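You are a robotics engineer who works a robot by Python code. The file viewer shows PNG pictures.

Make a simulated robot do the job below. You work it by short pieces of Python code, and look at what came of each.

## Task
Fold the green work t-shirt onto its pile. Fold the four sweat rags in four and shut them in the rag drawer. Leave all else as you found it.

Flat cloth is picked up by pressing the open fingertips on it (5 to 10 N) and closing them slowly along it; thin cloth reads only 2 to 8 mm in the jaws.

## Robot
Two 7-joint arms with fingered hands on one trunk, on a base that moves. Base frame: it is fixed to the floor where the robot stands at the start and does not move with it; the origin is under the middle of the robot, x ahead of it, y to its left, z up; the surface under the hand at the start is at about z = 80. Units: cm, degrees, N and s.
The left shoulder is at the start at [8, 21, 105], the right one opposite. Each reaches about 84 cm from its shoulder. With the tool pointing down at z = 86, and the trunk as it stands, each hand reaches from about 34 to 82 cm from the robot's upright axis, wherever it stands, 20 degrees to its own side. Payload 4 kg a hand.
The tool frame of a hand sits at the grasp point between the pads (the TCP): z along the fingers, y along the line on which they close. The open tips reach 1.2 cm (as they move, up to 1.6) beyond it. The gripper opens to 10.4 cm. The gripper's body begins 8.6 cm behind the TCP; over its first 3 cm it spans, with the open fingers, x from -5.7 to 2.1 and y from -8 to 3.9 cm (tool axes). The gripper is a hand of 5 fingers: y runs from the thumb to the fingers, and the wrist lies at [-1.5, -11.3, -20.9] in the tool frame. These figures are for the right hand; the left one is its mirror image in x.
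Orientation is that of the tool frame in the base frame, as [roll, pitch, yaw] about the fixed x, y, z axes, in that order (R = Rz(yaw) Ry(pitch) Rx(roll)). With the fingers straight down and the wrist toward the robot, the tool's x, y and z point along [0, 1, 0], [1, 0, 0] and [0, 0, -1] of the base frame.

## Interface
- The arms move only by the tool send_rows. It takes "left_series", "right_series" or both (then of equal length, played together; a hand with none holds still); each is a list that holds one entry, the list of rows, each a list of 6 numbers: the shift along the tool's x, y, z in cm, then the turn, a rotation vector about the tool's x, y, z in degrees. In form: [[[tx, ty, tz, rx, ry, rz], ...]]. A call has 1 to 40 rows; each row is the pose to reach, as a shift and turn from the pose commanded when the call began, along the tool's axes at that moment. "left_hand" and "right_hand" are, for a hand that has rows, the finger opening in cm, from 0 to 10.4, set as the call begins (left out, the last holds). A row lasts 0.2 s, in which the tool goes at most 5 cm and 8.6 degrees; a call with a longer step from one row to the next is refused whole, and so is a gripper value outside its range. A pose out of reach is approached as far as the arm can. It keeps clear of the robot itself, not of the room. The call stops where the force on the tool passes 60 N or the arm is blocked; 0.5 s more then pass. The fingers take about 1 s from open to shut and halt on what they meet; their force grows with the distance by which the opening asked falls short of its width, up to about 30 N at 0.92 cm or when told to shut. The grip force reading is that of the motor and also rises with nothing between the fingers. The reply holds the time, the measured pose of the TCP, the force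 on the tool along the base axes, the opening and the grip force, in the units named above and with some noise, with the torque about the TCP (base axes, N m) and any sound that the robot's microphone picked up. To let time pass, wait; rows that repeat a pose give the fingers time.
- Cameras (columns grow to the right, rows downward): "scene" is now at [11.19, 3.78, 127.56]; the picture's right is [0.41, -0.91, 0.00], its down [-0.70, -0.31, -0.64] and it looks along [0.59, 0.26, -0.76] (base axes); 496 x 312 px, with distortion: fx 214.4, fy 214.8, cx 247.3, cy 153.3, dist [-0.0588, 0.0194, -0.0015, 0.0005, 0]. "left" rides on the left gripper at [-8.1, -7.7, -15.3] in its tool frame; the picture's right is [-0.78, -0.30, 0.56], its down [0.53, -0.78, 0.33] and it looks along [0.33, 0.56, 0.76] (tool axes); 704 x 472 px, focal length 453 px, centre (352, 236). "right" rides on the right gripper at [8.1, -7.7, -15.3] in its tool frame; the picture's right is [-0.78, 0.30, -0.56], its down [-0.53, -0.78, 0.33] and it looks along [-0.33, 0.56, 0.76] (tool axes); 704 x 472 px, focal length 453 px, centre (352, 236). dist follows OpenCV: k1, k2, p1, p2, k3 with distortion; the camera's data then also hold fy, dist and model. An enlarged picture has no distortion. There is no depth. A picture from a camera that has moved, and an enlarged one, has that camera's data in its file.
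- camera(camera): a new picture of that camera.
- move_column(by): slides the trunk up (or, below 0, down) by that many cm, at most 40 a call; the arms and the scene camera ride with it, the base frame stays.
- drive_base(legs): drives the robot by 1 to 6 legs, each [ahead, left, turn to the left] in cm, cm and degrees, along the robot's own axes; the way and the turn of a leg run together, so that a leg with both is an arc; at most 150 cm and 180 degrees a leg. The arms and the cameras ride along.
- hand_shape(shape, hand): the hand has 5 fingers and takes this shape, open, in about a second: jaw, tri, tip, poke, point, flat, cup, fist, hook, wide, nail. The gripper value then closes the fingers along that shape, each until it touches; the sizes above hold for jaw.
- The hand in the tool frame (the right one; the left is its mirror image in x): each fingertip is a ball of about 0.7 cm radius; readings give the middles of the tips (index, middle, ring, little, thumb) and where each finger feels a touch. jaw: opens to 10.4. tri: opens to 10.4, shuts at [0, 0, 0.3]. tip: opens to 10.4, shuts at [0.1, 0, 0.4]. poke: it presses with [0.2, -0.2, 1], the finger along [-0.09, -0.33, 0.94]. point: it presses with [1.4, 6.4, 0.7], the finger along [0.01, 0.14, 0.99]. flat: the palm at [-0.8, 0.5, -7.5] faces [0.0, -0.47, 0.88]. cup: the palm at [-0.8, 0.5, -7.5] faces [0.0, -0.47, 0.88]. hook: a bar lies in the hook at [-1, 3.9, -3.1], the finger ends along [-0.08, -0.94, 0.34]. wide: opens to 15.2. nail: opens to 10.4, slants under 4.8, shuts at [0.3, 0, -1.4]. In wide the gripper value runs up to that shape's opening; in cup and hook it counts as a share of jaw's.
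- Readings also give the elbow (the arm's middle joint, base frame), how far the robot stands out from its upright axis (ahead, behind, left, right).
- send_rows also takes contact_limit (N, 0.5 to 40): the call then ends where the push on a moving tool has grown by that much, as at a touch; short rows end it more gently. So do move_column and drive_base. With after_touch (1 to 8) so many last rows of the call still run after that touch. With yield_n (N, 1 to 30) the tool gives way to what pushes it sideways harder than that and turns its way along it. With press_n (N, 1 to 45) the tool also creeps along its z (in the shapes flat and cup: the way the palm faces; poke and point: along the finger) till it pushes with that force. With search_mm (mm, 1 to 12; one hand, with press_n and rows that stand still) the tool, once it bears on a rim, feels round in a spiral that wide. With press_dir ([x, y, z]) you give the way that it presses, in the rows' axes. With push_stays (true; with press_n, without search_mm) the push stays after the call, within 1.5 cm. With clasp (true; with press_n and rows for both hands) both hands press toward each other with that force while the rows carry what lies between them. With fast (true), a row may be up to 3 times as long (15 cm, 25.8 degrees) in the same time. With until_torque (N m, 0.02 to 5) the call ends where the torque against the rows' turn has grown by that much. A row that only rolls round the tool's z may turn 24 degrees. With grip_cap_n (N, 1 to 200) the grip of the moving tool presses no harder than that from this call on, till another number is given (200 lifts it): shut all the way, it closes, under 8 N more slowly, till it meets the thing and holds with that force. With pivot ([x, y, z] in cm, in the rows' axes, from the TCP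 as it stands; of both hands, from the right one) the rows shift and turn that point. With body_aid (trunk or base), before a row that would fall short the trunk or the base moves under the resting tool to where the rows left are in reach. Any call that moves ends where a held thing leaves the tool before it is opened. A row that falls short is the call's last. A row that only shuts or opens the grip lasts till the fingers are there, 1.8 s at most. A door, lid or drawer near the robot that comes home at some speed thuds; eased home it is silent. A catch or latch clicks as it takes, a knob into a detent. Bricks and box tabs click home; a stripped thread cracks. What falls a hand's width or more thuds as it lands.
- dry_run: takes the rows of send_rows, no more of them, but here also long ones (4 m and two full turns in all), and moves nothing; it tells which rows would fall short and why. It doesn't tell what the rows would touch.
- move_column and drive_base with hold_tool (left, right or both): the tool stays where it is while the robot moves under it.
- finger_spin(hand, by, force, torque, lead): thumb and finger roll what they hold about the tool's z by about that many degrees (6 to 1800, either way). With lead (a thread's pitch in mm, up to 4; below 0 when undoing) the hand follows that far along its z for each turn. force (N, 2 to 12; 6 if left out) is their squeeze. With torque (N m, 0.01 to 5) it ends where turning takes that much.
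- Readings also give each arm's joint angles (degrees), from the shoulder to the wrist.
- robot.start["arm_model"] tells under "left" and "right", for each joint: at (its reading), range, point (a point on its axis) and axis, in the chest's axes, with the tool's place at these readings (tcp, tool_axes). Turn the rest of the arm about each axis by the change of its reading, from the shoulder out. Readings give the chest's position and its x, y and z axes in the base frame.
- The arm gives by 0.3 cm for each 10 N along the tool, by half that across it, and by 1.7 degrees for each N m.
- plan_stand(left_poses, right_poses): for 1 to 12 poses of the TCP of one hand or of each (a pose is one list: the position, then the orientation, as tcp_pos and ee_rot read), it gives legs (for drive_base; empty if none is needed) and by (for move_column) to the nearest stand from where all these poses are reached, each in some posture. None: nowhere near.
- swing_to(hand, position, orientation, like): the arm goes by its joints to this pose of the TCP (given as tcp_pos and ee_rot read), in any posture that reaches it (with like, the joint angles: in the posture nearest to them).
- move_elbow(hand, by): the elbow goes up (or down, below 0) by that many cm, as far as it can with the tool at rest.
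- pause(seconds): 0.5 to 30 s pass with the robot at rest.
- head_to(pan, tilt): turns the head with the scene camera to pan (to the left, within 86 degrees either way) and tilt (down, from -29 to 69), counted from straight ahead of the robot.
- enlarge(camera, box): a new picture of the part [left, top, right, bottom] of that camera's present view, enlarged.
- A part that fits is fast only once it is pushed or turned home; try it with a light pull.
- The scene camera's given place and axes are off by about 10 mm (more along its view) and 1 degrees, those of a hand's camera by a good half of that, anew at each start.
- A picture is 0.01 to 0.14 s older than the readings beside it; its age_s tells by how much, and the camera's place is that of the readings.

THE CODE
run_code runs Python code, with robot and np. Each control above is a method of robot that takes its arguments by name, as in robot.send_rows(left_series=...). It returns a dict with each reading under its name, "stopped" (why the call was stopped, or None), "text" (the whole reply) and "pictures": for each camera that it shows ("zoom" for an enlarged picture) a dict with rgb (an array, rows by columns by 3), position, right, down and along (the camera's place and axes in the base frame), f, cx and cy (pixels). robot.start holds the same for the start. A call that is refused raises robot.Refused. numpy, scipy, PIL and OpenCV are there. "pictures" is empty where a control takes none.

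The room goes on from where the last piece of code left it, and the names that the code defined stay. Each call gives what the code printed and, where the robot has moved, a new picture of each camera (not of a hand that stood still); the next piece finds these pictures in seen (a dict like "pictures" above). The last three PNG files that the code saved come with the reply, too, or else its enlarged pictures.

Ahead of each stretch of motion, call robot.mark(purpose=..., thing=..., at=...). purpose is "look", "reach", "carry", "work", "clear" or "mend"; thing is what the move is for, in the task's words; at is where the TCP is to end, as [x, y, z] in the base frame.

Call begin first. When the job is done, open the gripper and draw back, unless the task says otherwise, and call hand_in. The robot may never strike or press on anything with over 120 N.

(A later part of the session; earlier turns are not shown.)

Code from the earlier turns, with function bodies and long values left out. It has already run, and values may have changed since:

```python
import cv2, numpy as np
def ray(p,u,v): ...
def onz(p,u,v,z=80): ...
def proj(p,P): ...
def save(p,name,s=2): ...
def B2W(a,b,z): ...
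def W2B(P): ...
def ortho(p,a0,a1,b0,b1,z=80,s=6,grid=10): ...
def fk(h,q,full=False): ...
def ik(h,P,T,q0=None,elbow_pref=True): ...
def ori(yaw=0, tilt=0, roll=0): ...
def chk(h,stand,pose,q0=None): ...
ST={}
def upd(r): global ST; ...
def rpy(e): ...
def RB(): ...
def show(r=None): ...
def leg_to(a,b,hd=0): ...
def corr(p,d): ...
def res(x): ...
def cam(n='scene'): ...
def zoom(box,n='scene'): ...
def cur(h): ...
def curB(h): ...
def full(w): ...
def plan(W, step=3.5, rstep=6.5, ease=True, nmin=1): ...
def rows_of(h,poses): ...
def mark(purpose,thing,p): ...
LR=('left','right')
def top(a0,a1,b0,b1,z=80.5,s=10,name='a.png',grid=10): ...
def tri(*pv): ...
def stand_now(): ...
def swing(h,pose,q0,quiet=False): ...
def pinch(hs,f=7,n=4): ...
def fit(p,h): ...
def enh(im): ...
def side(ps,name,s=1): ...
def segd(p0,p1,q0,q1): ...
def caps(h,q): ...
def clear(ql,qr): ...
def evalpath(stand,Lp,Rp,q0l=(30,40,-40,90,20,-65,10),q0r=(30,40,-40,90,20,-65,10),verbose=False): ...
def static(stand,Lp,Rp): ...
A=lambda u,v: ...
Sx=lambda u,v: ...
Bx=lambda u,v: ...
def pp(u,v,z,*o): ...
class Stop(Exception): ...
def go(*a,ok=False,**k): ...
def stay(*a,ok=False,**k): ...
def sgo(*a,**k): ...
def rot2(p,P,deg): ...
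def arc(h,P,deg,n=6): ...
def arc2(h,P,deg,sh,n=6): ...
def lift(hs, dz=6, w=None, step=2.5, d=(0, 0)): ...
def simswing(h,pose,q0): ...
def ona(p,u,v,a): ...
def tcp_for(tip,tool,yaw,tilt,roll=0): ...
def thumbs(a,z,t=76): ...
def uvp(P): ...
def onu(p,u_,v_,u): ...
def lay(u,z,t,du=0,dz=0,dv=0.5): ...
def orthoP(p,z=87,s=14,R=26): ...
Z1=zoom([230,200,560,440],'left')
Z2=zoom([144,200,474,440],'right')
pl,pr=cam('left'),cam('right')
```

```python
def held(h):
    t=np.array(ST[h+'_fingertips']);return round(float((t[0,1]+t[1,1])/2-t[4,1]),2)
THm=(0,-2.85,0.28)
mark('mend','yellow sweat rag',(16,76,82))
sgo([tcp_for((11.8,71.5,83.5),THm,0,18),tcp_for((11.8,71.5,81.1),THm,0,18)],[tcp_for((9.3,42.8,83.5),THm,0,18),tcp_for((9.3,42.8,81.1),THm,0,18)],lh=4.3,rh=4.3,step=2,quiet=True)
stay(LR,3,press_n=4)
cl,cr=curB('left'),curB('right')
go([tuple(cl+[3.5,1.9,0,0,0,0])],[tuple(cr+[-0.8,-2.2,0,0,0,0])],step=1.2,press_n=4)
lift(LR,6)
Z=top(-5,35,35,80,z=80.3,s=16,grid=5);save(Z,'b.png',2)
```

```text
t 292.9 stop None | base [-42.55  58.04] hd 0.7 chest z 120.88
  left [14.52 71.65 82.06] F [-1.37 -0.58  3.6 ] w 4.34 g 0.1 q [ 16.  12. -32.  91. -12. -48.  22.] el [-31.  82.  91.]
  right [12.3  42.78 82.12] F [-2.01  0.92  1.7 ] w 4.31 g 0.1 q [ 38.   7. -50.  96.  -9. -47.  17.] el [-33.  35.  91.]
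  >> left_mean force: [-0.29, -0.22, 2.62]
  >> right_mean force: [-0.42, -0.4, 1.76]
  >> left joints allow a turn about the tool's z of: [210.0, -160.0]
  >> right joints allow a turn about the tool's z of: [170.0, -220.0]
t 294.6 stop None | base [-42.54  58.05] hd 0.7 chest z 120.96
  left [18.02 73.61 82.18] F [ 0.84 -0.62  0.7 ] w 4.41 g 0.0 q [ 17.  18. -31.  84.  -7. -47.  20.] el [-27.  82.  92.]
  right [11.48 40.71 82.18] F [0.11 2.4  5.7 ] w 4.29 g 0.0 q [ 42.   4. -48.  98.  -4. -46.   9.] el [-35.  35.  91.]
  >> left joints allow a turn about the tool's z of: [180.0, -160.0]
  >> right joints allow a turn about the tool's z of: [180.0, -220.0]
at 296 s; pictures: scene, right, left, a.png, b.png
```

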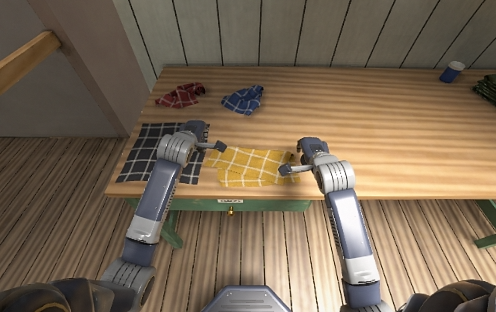

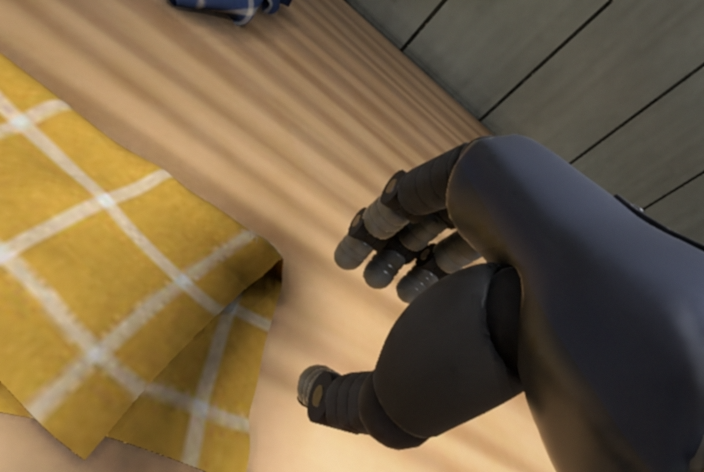

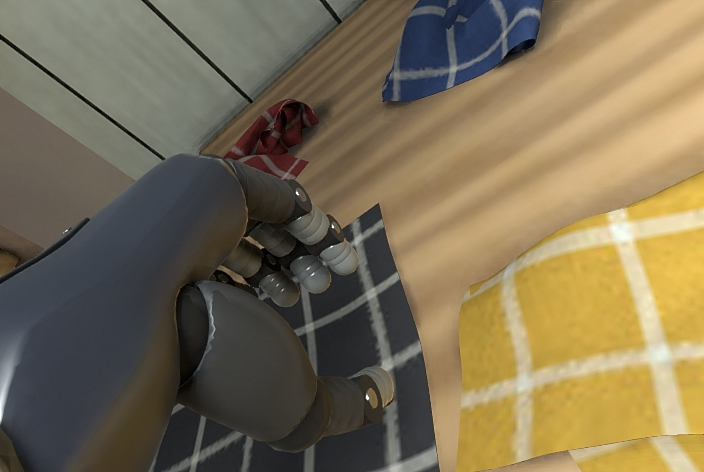

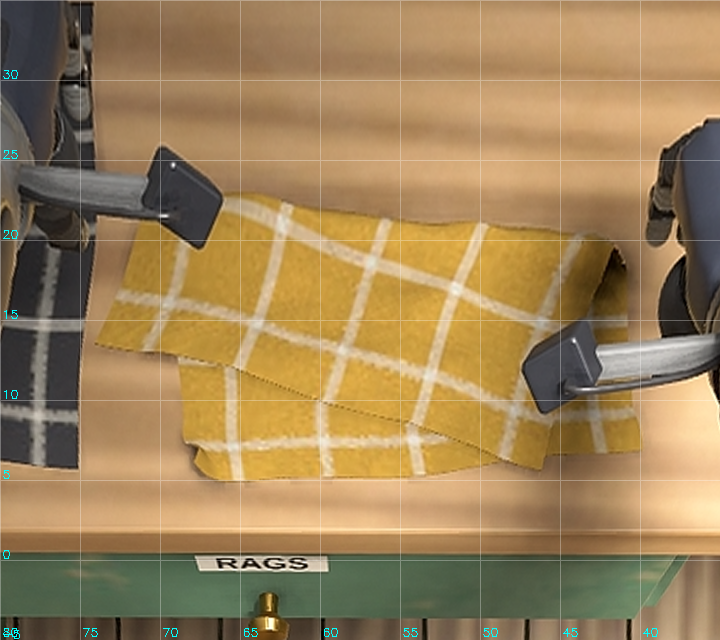

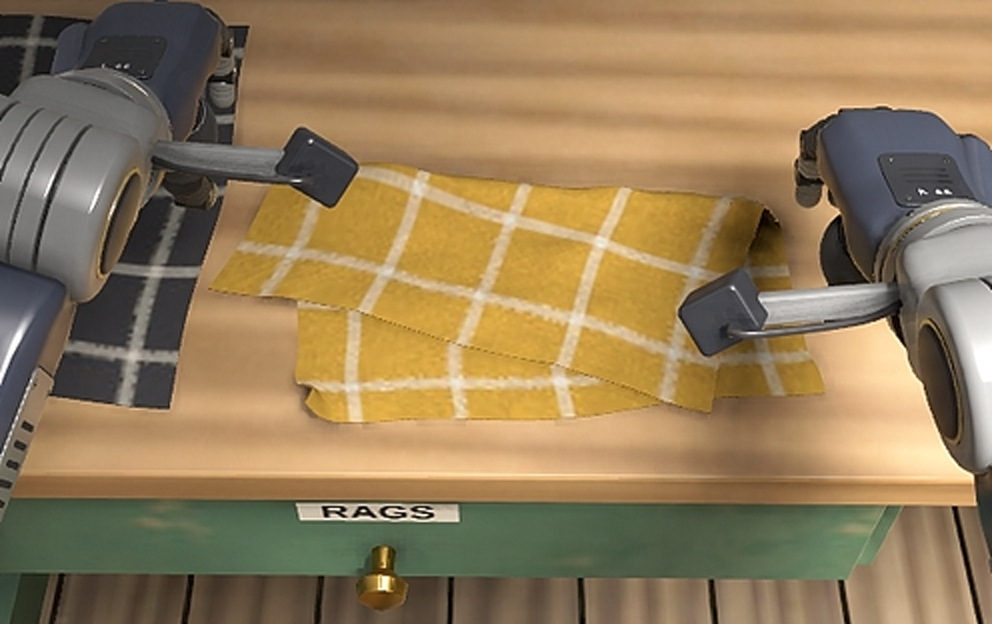

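```python
mark('mend','yellow sweat rag',(8.6,66.2,81.3))
sgo([(10,67,85,0,3),(8.6,66.3,81.9)],[(10.5,42.2,85,0,3),(10.3,42.3,81.9)],step=2.5,quiet=True)
def pinch(hs,f=7,n=4,cap=15):
    stay(hs,n,press_n=f,quiet=True)
    r=stay(hs,7,w=0,press_n=f,grip_cap_n=7.5,quiet=True)
    print('gap after closing',[held(h) for h in hs],[ST[h+'_grasp_force'] for h in hs])
    return r
pinch(LR)
sgo([(8.3,66.2,86)],[(9.3,42.5,86)],step=1.6,grip_cap_n=15)
print([held(h) for h in LR])
Z1=zoom([230,200,560,440],'left');Z2=zoom([144,200,474,440],'right');side([Z1,Z2],'a.png')
```

```text
gap after closing [2.12, 1.38] [0.0, 4.1]
t 303.2 stop None | base [-42.55  58.04] hd 0.7 chest z 120.87
  left [ 8.22 66.26 86.01] F [ 0.3  -0.64 -1.  ] w 0.02 g 14.7 q [  6.  21. -32.  98.  -5. -83.  27.] el [-25.  81.  92.]
  right [ 9.34 42.44 85.82] F [-0.22  0.29 -1.1 ] w 0.01 g 15.3 q [ 30.  22. -45. 100.   4. -80.  19.] el [-27.  31.  93.]
  >> left joints allow a turn about the tool's z of: [200.0, -160.0]
  >> right joints allow a turn about the tool's z of: [70.0, -200.0]
[0.46, 1.19]
x offsets [   0  704 1408]
at 304 s; pictures: scene, right, left, a.png
```

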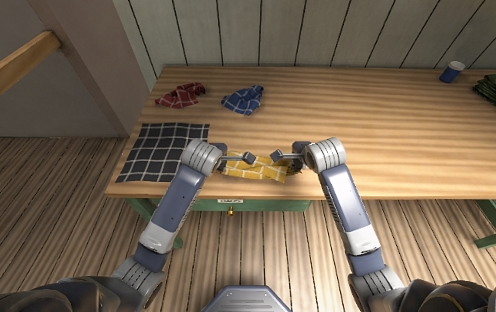

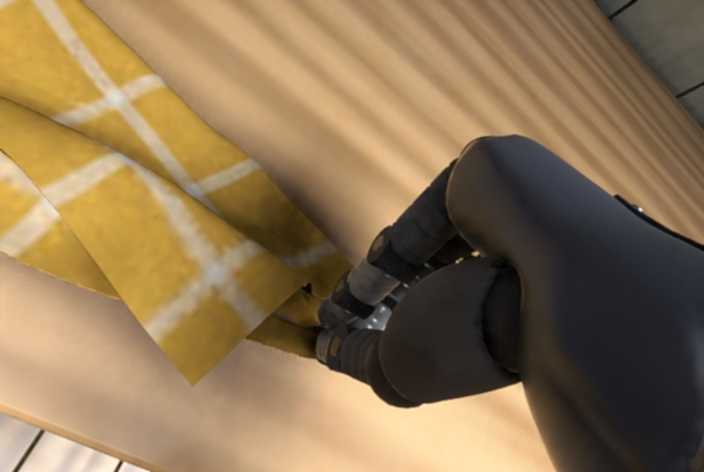

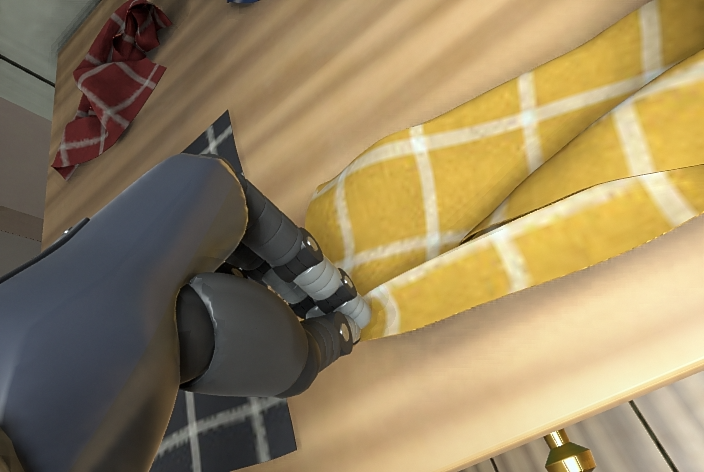

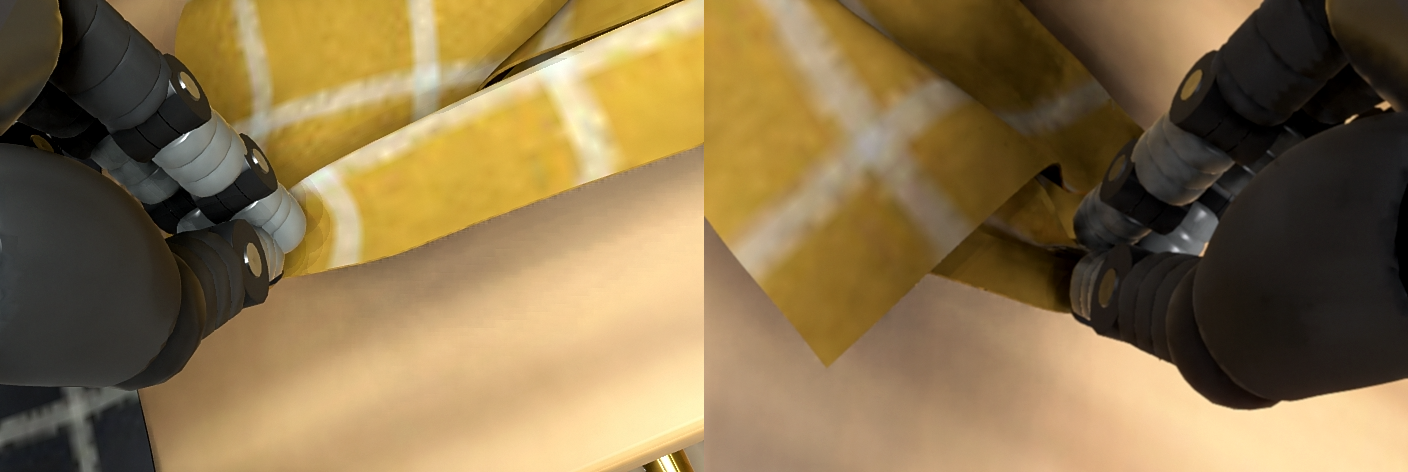

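```python
print(ST['left_fingertips'],ST['right_fingertips'])
Z=zoom([195,135,315,200]);save(Z,'a.png',2)
Z1=zoom([270,250,450,370],'left');save(Z1,'b.png',1.5)
```

```text
[[-0.31, 0.21, 0.45], [1.17, 0.42, 0.64], [2.88, 0.01, 0.14], [4.29, 0.22, -1.14], [0.44, -0.15, 0.14]] [[0.38, -0.14, 0.32], [-1.03, 0.14, 0.42], [-2.74, -0.06, -0.01], [-4.38, 0.19, -1.15], [-0.19, -1.19, 0.48]]
at 308 s; pictures: a.png, b.png
```

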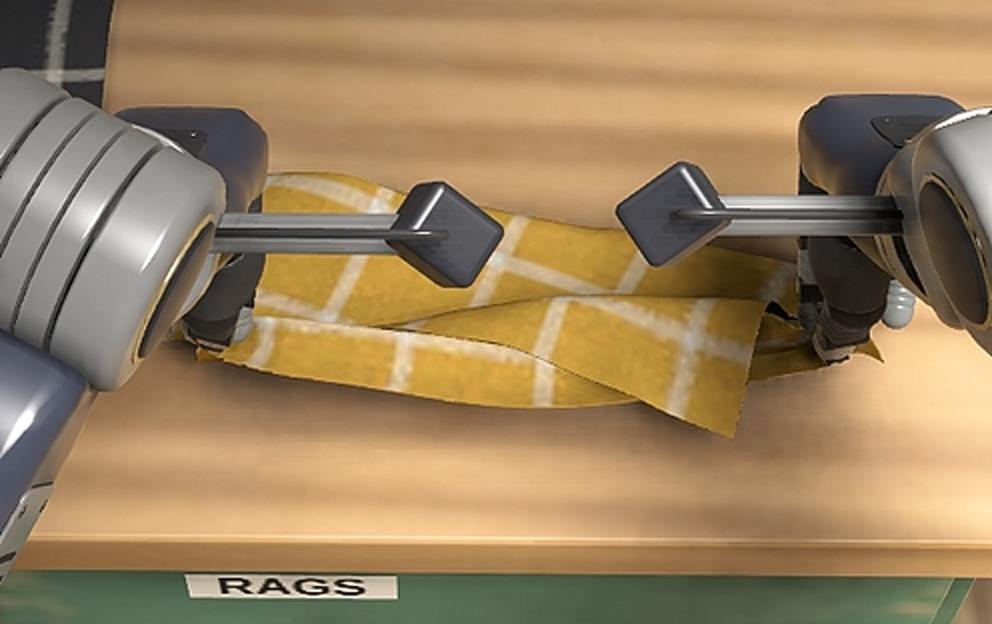

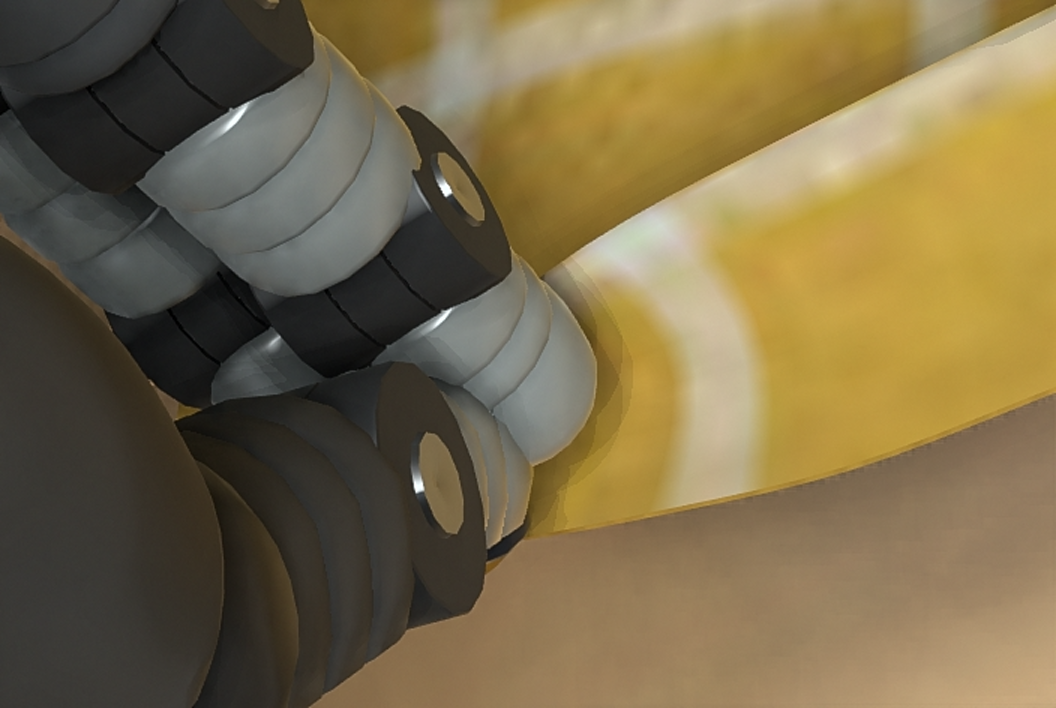

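```python
sgo([(8,66.1,97),(7,66.1,111)],[(8.2,42.5,97),(7,42.5,111)],step=2.5)
print([held(h) for h in LR])
Z=zoom([170,90,340,230]);save(Z,'a.png',2)
```

```text
t 313.9 stop None | base [-42.55  58.04] hd 0.7 chest z 120.82
  left [  7.1   65.97 110.81] F [ 0.7   0.49 -0.3 ] w 0.02 g 15.0 q [  17.   74.  -49.  103.   40. -115.   52.] el [ -8.  90. 111.]
  right [  6.98  42.41 110.94] F [-0.34  0.23 -0.5 ] w 0.01 g 15.2 q [  30.   71.  -44.  108.   43. -116.   42.] el [-11.  22. 109.]
  >> left joints allow a turn about the tool's z of: [150.0, -70.0]
  >> right joints allow a turn about the tool's z of: [60.0, -150.0]
[0.46, 1.19]
at 314 s; pictures: scene, right, left, a.png
```

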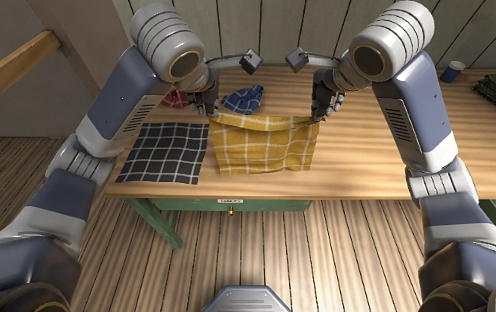

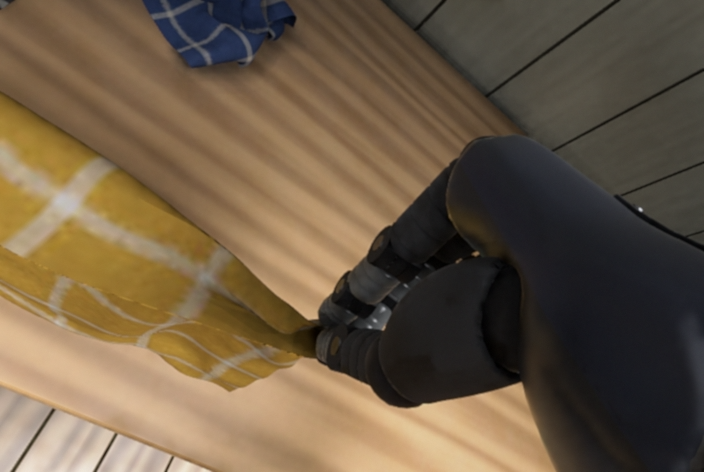

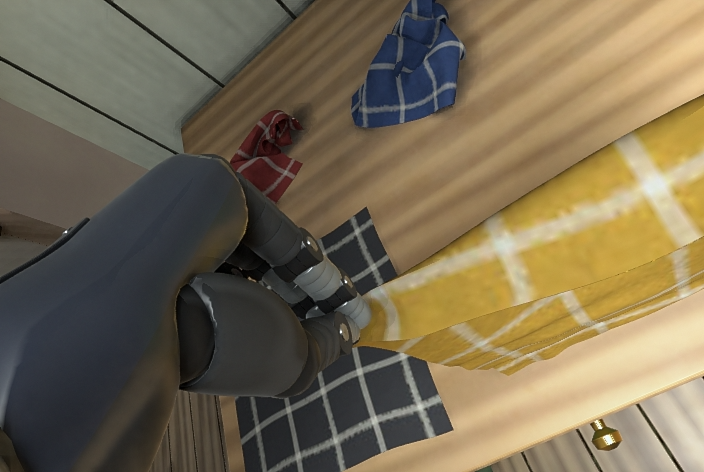

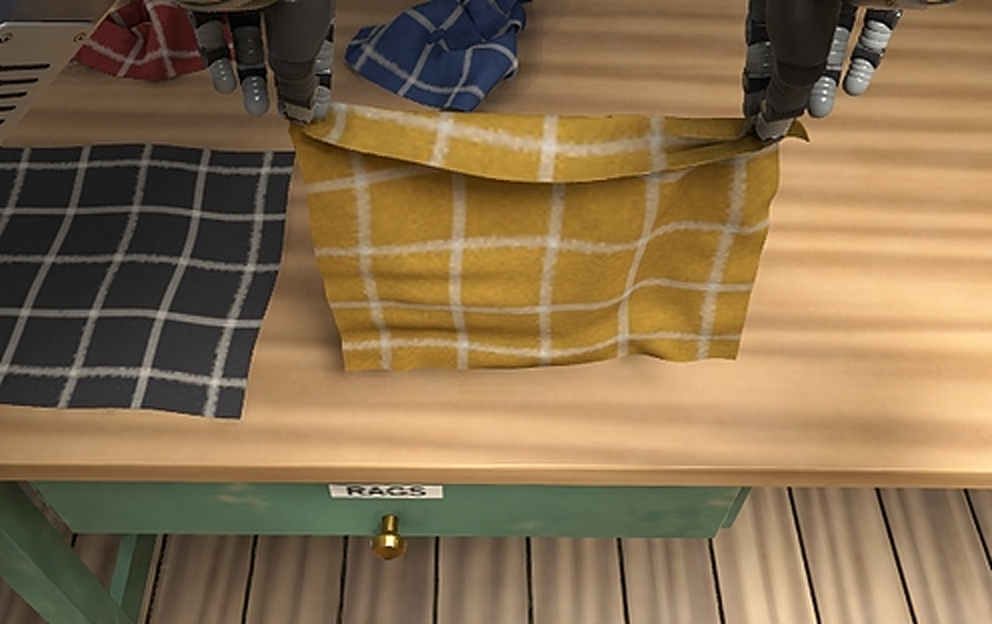

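```python
mark('work','yellow sweat rag',(9.6,66.1,82))
path=[(0,110,15),(-3,105,15),(-1,99.5,10),(9,95,5),(23,91.5,0)]
sgo([(a,66.1,z,0,t) for a,z,t in path],[(a,42.5,z,0,t) for a,z,t in path],step=2.8)
Z=top(-5,35,32,77,z=80.2,s=16,grid=5);save(Z,'b.png',2)
```

```text
t 318.6 stop None | base [-42.55  58.04] hd 0.7 chest z 121.02
  left [22.81 66.14 91.52] F [-0.09  0.03  1.1 ] w 0.02 g 15.1 q [ 19.  75. -85.  66.  45. -64.  54.] el [ -8.  91. 113.]
  right [23.31 42.78 91.55] F [0.48 0.15 0.3 ] w 0.01 g 14.5 q [ 30.  69. -78.  70.  43. -64.  42.] el [-11.  22. 110.]
  >> left joints allow a turn about the tool's z of: [90.0, -80.0]
  >> right joints allow a turn about the tool's z of: [90.0, -90.0]
at 319 s; pictures: scene, right, left, a.png, b.png
```

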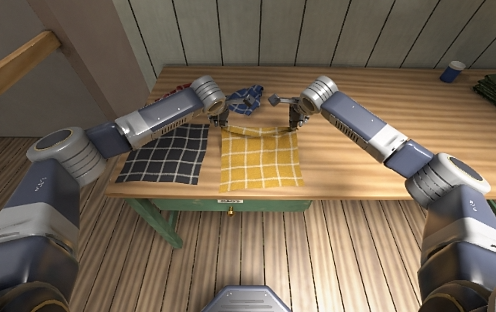

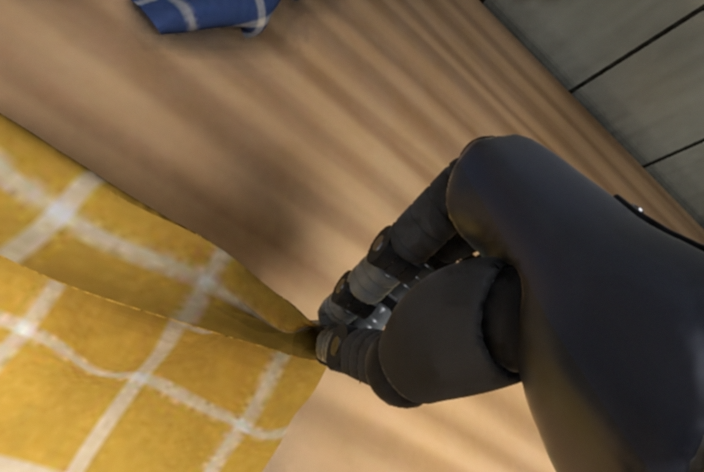

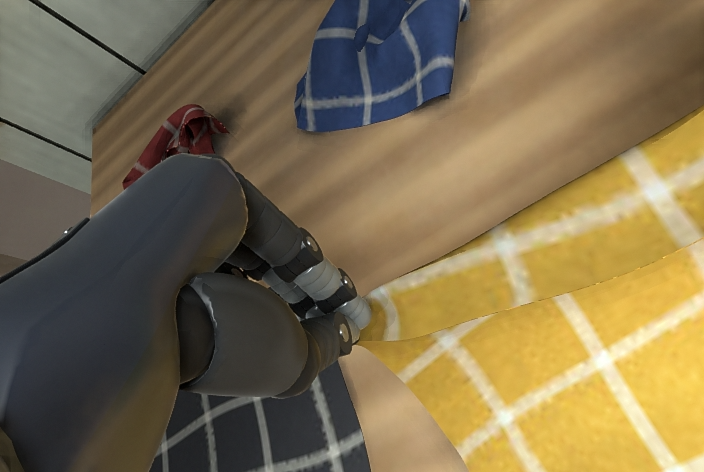

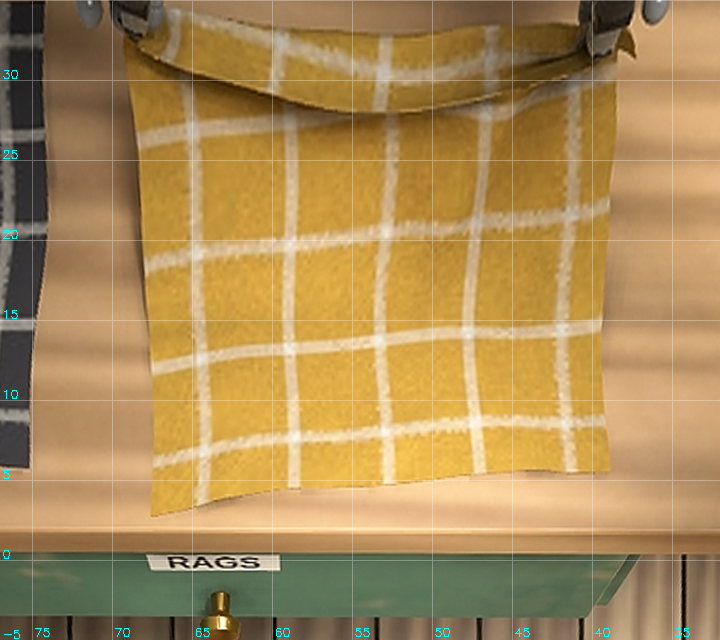

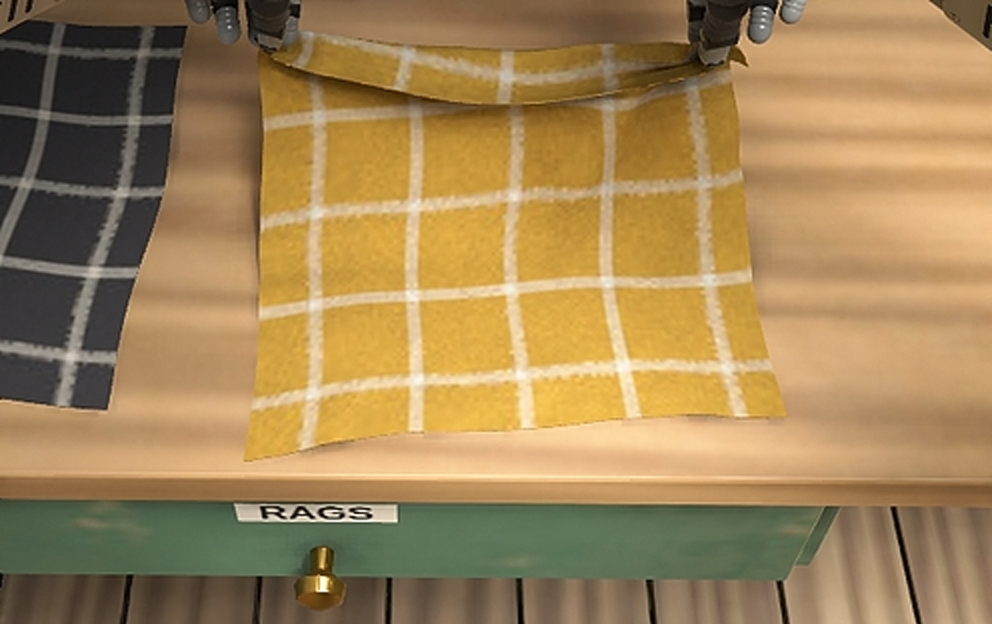

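```python
sgo([(26.3,66.1,91.3)],[(24.2,42.5,91.3)],step=1.5,quiet=True)
Z=top(-5,35,32,77,z=80.2,s=16,grid=5)
```

```text
at 324 s; pictures: scene, right, left, a.png
```

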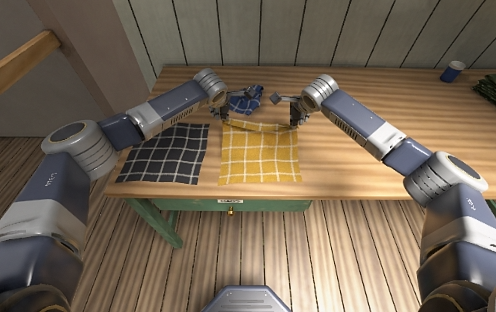

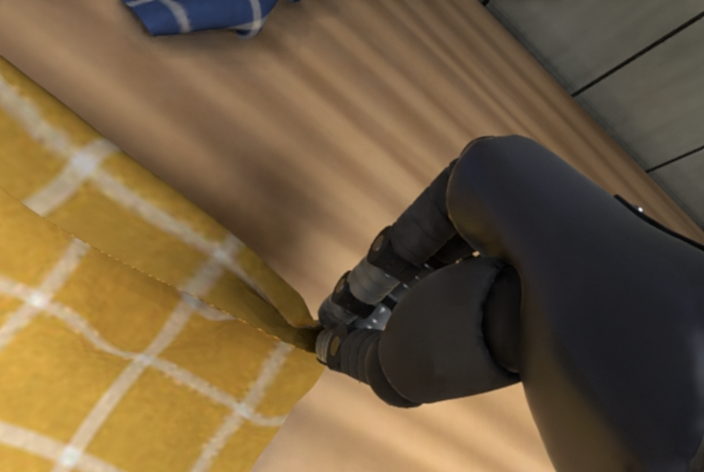

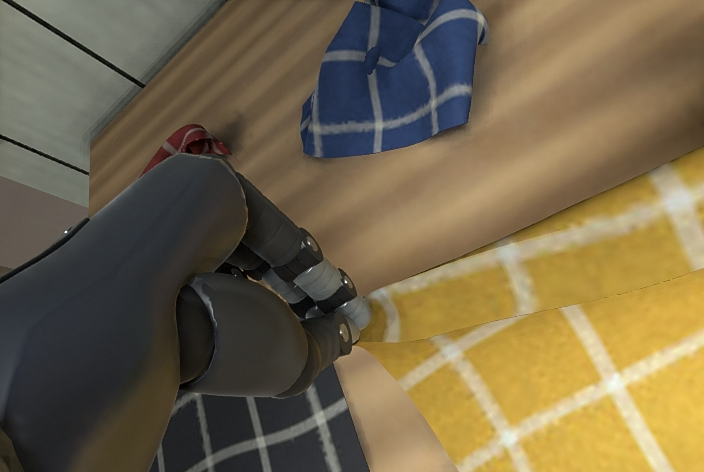

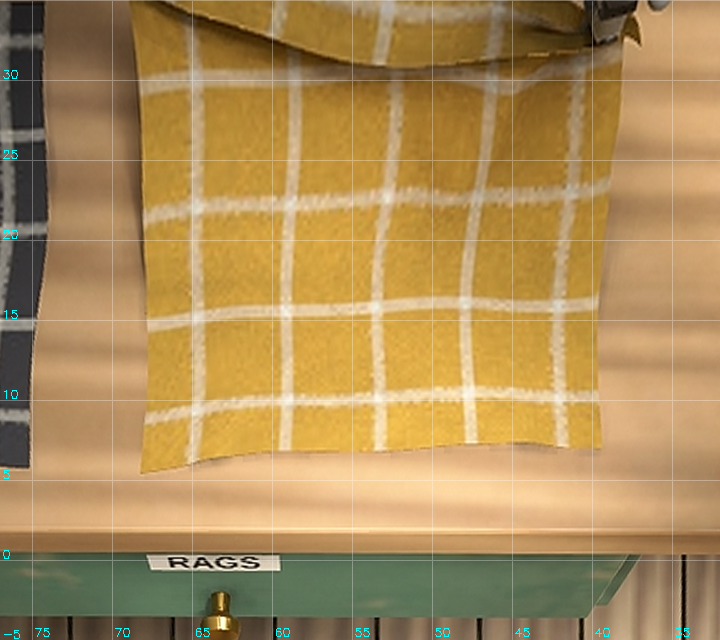

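```python
sgo([(20,66,90.3),(12,65.9,87.8),(7.2,65.8,85.2),(8,65.8,82.2)],[(21,42.3,89),(15,42.2,86.8),(11.4,42.1,85),(12.3,42.1,82.2)],step=1.8)
Z=top(-5,35,32,77,z=80.4,s=16,grid=5)
Z1=zoom([230,150,704,472],'left');Z2=zoom([0,150,474,472],'right');side([Z1,Z2],'b.png')
```

```text
t 330.7 stop None | base [-42.54  58.04] hd 0.7 chest z 120.74
  left [ 8.06 65.92 82.25] F [-0.27 -0.75  1.3 ] w 0.02 g 15.2 q [  33.   61. -102.   95.   24.  -69.   76.] el [-14.  96. 107.]
  right [12.   42.02 82.26] F [-0.72  0.36  0.2 ] w 0.01 g 14.8 q [ 47.  54. -94.  91.  25. -63.  54.] el [-19.  18. 103.]
  >> left joints allow a turn about the tool's z of: [50.0, -130.0]
  >> right joints allow a turn about the tool's z of: [150.0, -150.0]
x offsets [   0  704 1408]
at 331 s; pictures: scene, right, left, a.png, b.png
```

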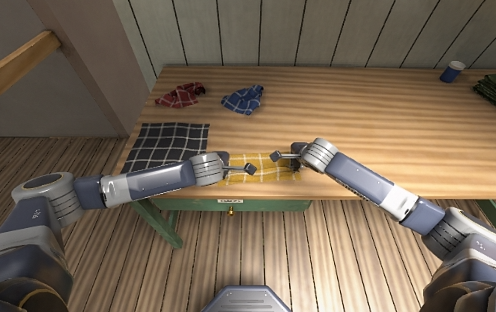

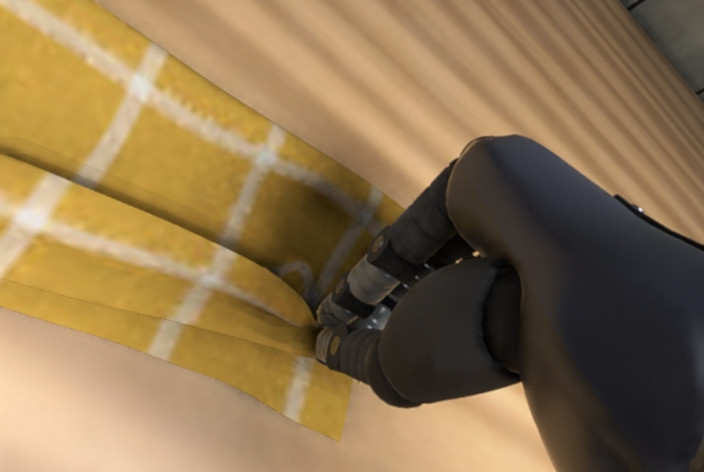

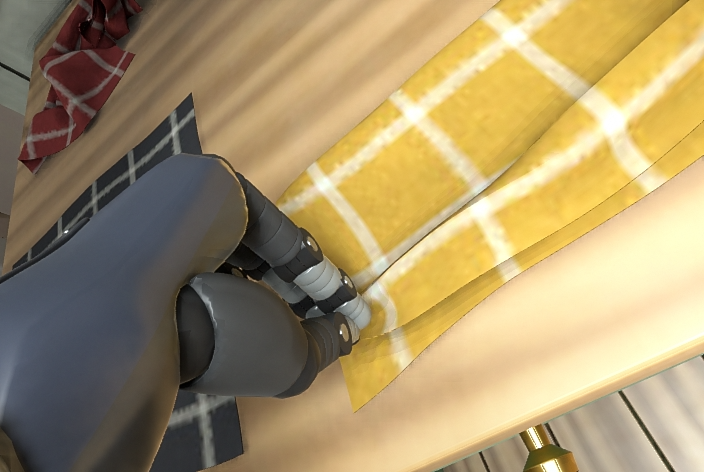

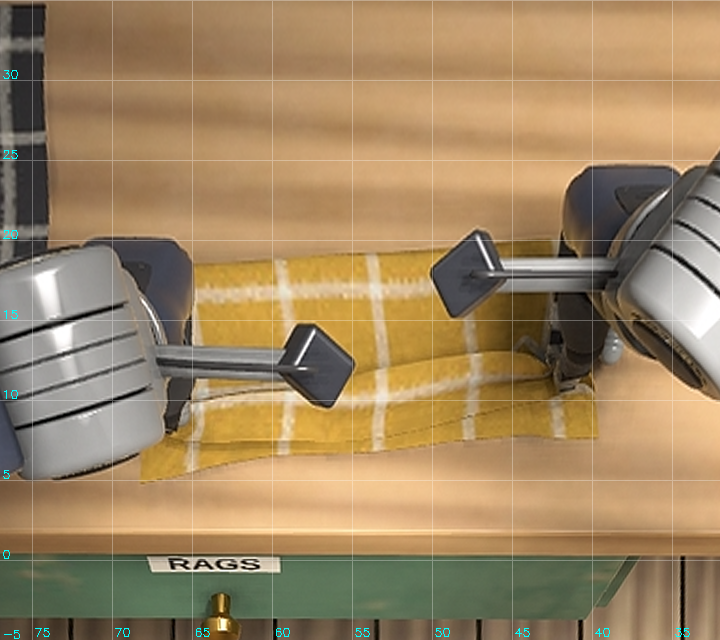

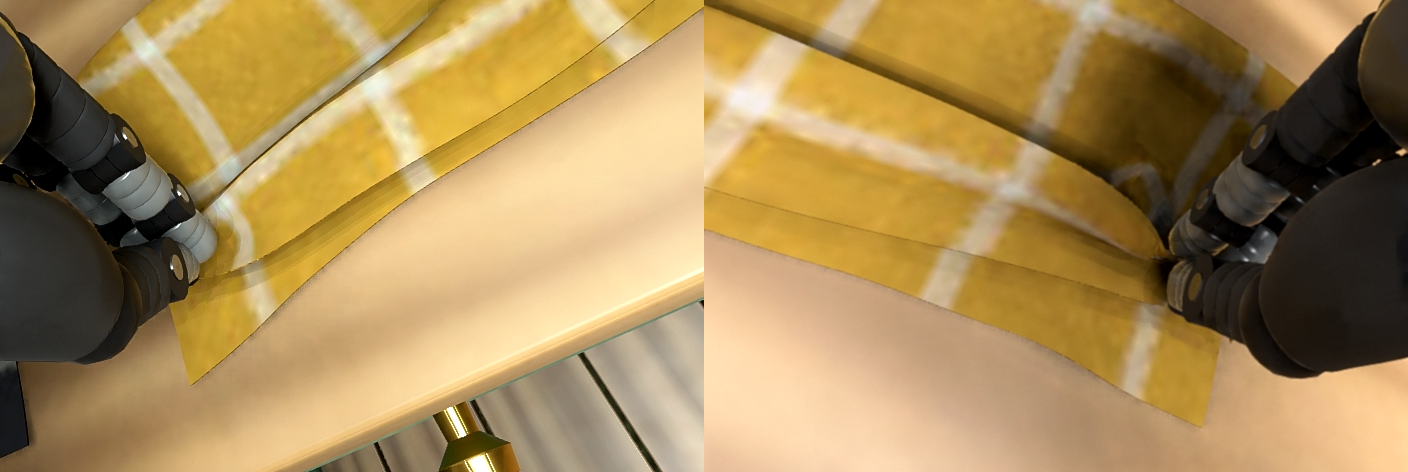

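```python
go([(8.1,65.9,81.65)],[(12.0,42.0,81.65)],step=1,quiet=True)
stay(LR,2,press_n=2.5)
stay(LR,4,w=5.5,press_n=2.5,ok=True)
mark('clear','yellow sweat rag',(12,66,88))
lift(LR,6.5,d=(2,0))
Z=top(-5,35,32,77,z=80.4,s=16,grid=5)
Z1=zoom([230,150,704,472],'left');Z2=zoom([0,150,474,472],'right');side([Z1,Z2],'b.png')
```

```text
t 332.3 stop None | base [-42.55  58.04] hd 0.7 chest z 120.8
  left [ 8.03 65.84 81.73] F [-0.47  0.48  1.9 ] w 0.02 g 14.9 q [  33.   60. -103.   94.   23.  -69.   76.] el [-14.  95. 106.]
  right [11.91 42.   81.51] F [0.36 0.72 0.  ] w 0.01 g 14.8 q [ 48.  53. -94.  90.  24. -62.  54.] el [-20.  18. 103.]
  >> left_mean force: [-0.46, -0.15, 2.55]
  >> right_mean force: [0.15, 0.35, 1.11]
  >> left joints allow a turn about the tool's z of: [50.0, -140.0]
  >> right joints allow a turn about the tool's z of: [150.0, -150.0]
t 334.4 stop None | base [-42.55  58.04] hd 0.7 chest z 120.8
  left [ 8.03 65.86 81.42] F [ 0.22 -0.29 -0.4 ] w 5.5 g 0.1 q [  33.   60. -103.   94.   22.  -68.   76.] el [-14.  95. 106.]
  right [12.05 41.97 81.34] F [0.31 1.16 2.4 ] w 5.46 g 0.0 q [ 48.  53. -95.  90.  24. -61.  54.] el [-20.  18. 103.]
  >> left_mean force: [-0.04, -0.16, -0.11]
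  >> right_mean force: [0.03, -0.13, 0.52]
  >> left joints allow a turn about the tool's z of: [50.0, -140.0]
  >> right joints allow a turn about the tool's z of: [150.0, -150.0]
x offsets [   0  704 1408]
at 336 s; pictures: scene, right, left, a.png, b.png
```

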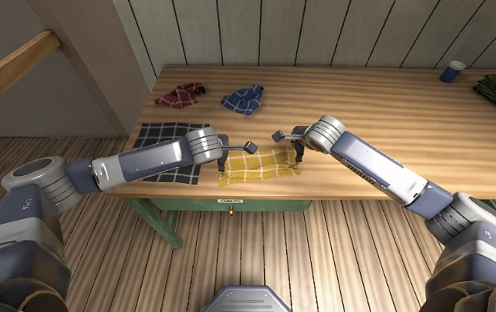

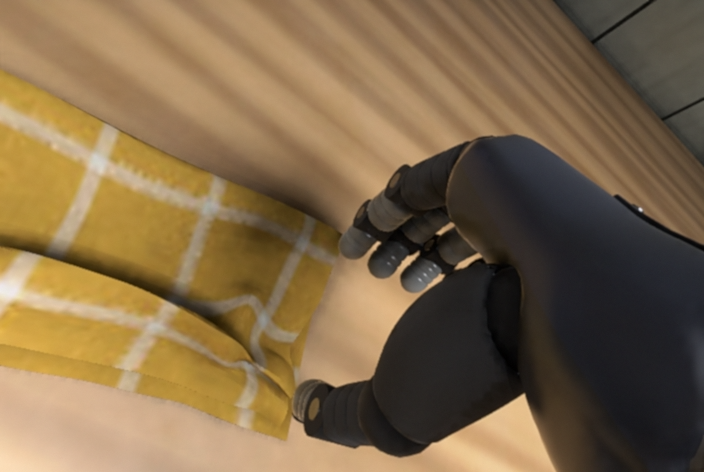

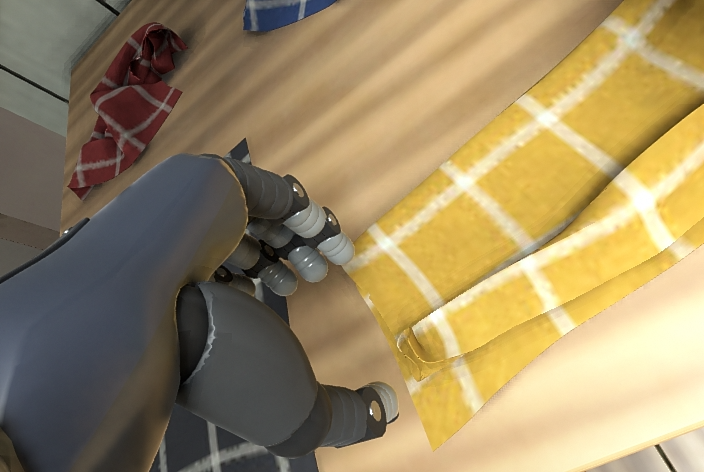

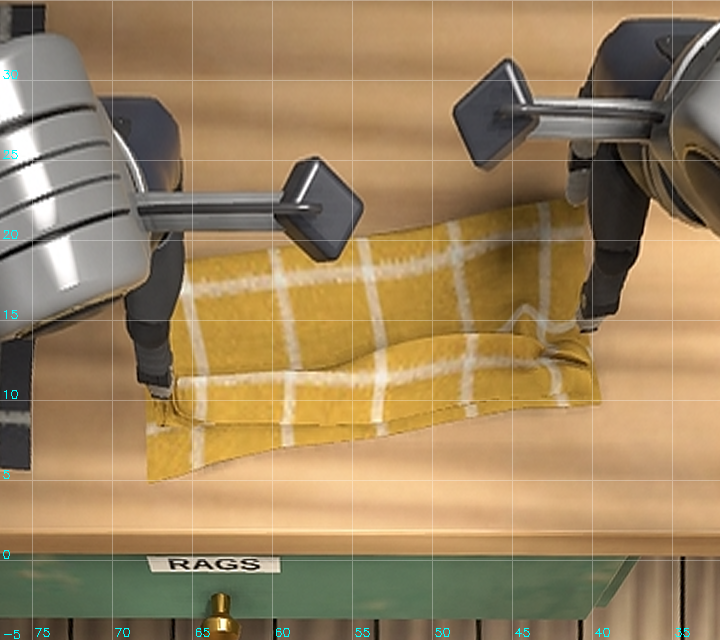

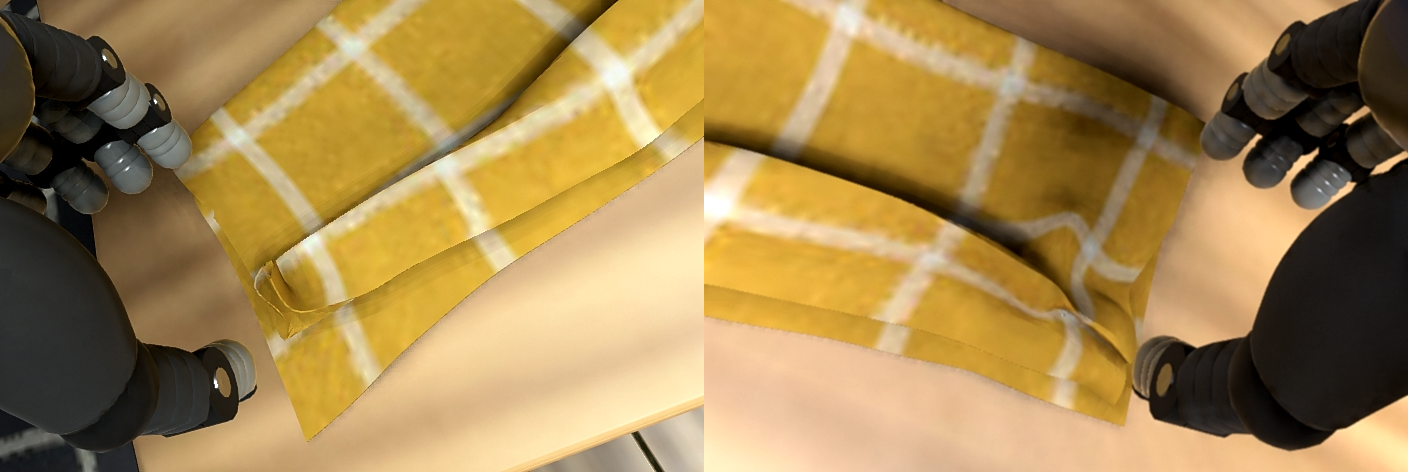

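```python
FT=(0,3.45,0.43)
def fing(a,b,zb,yaw,t=-15,w=5.5): return tcp_for((a,b,zb+0.7),(0,w/2+0.7,0.43),yaw,t)
mark('work','yellow sweat rag',(1.5,64,83))
Lw=[fing(15,63.5,83.5,-12),fing(14.5,63.5,81.0,-12),fing(12,63.5,80.9,-12),fing(4,63.5,80.8,-12),fing(3,64,86,-12)]
Rw=[fing(17.5,44.5,83.5,12),fing(17,44.5,81.0,12),fing(14.5,44.5,80.9,12),fing(6.5,44.5,80.8,12),fing(5.5,43,86,12)]
sgo(Lw,Rw,step=1.6)
Z=top(-5,35,32,77,z=80.4,s=16,grid=5)
Z1=zoom([230,0,704,400],'left');Z2=zoom([0,0,474,400],'right');side([Z1,Z2],'b.png')
```

```text
t 339.6 stop None | base [-42.55  58.04] hd 0.7 chest z 120.91
  left [-0.21 64.48 88.06] F [ 0.24 -0.83  0.2 ] w 5.5 g 0.1 q [ 34.  68. -96. 107.  48. -80.  62.] el [-13.  97. 110.]
  right [ 2.44 42.38 88.16] F [ 0.64  0.3  -0.8 ] w 5.46 g 0.0 q [ 52.  62. -90. 106.  49. -80.  41.] el [-20.  15. 107.]
  >> left joints allow a turn about the tool's z of: [200.0, -130.0]
  >> right joints allow a turn about the tool's z of: [150.0, -190.0]
x offsets [   0  704 1408]
at 340 s; pictures: scene, right, left, a.png, b.png
```

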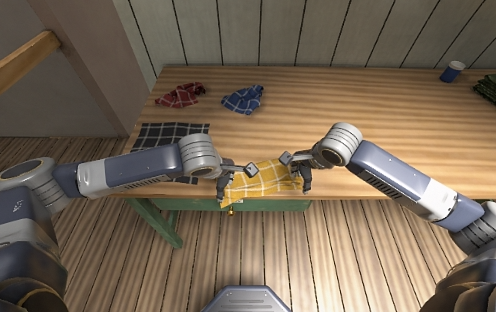

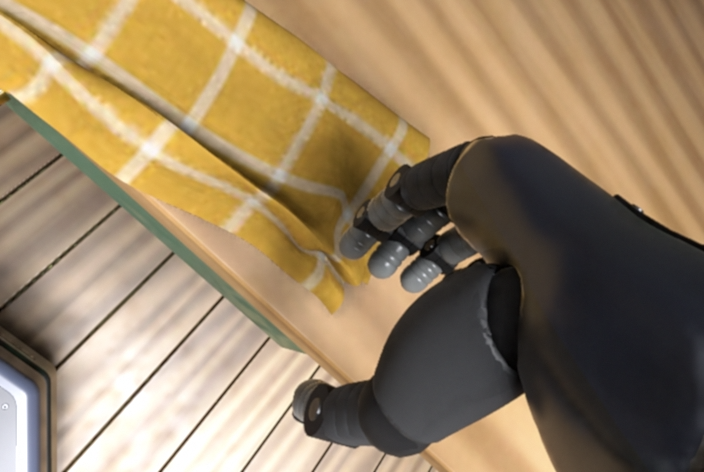

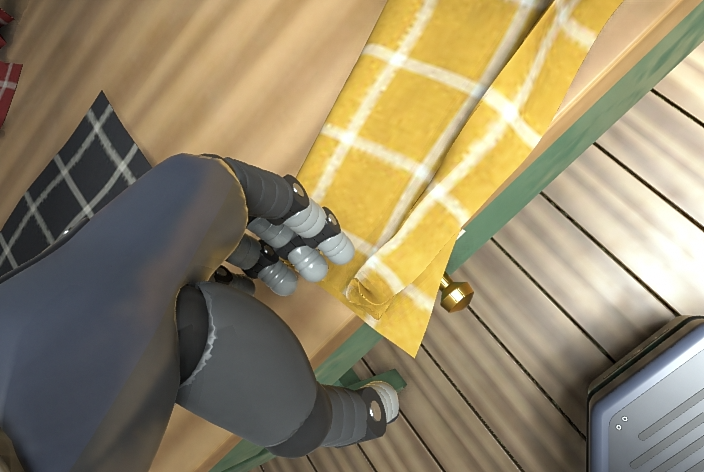

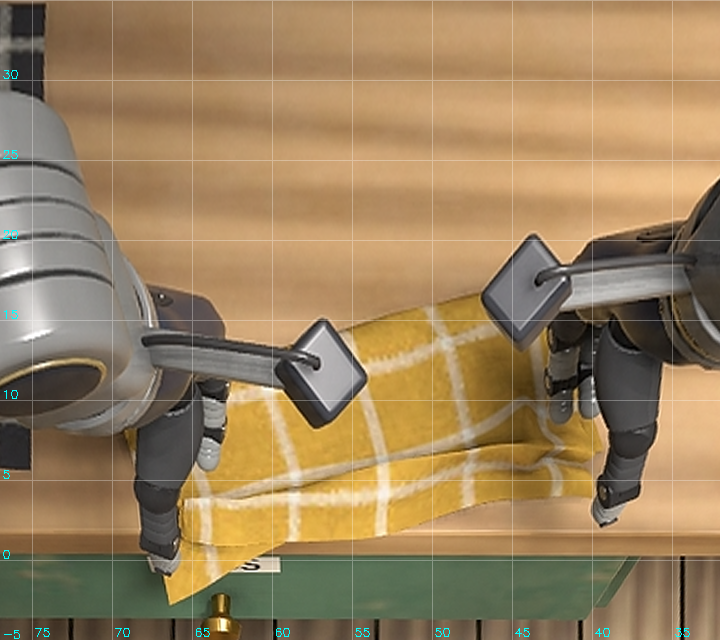

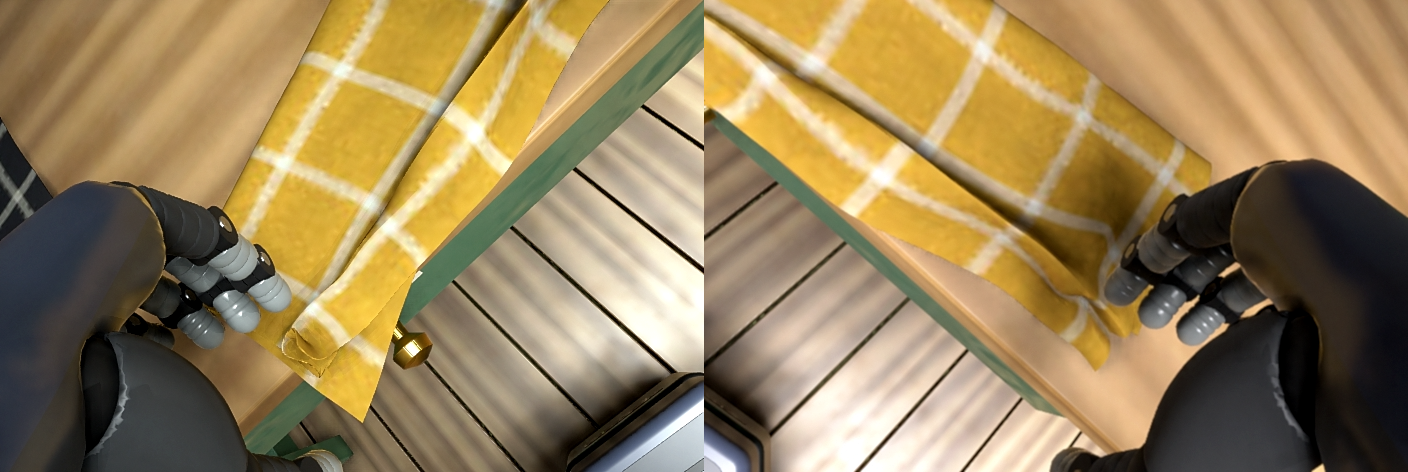

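```python
Z1=zoom([320,240,470,365],'left');Z2=zoom([250,190,400,320],'right');side([Z1,Z2],'a.png')
Z3=zoom([210,150,315,215]);save(Z3,'b.png',2)
```

```text
x offsets [   0  704 1408]
at 340 s; pictures: a.png, b.png
```

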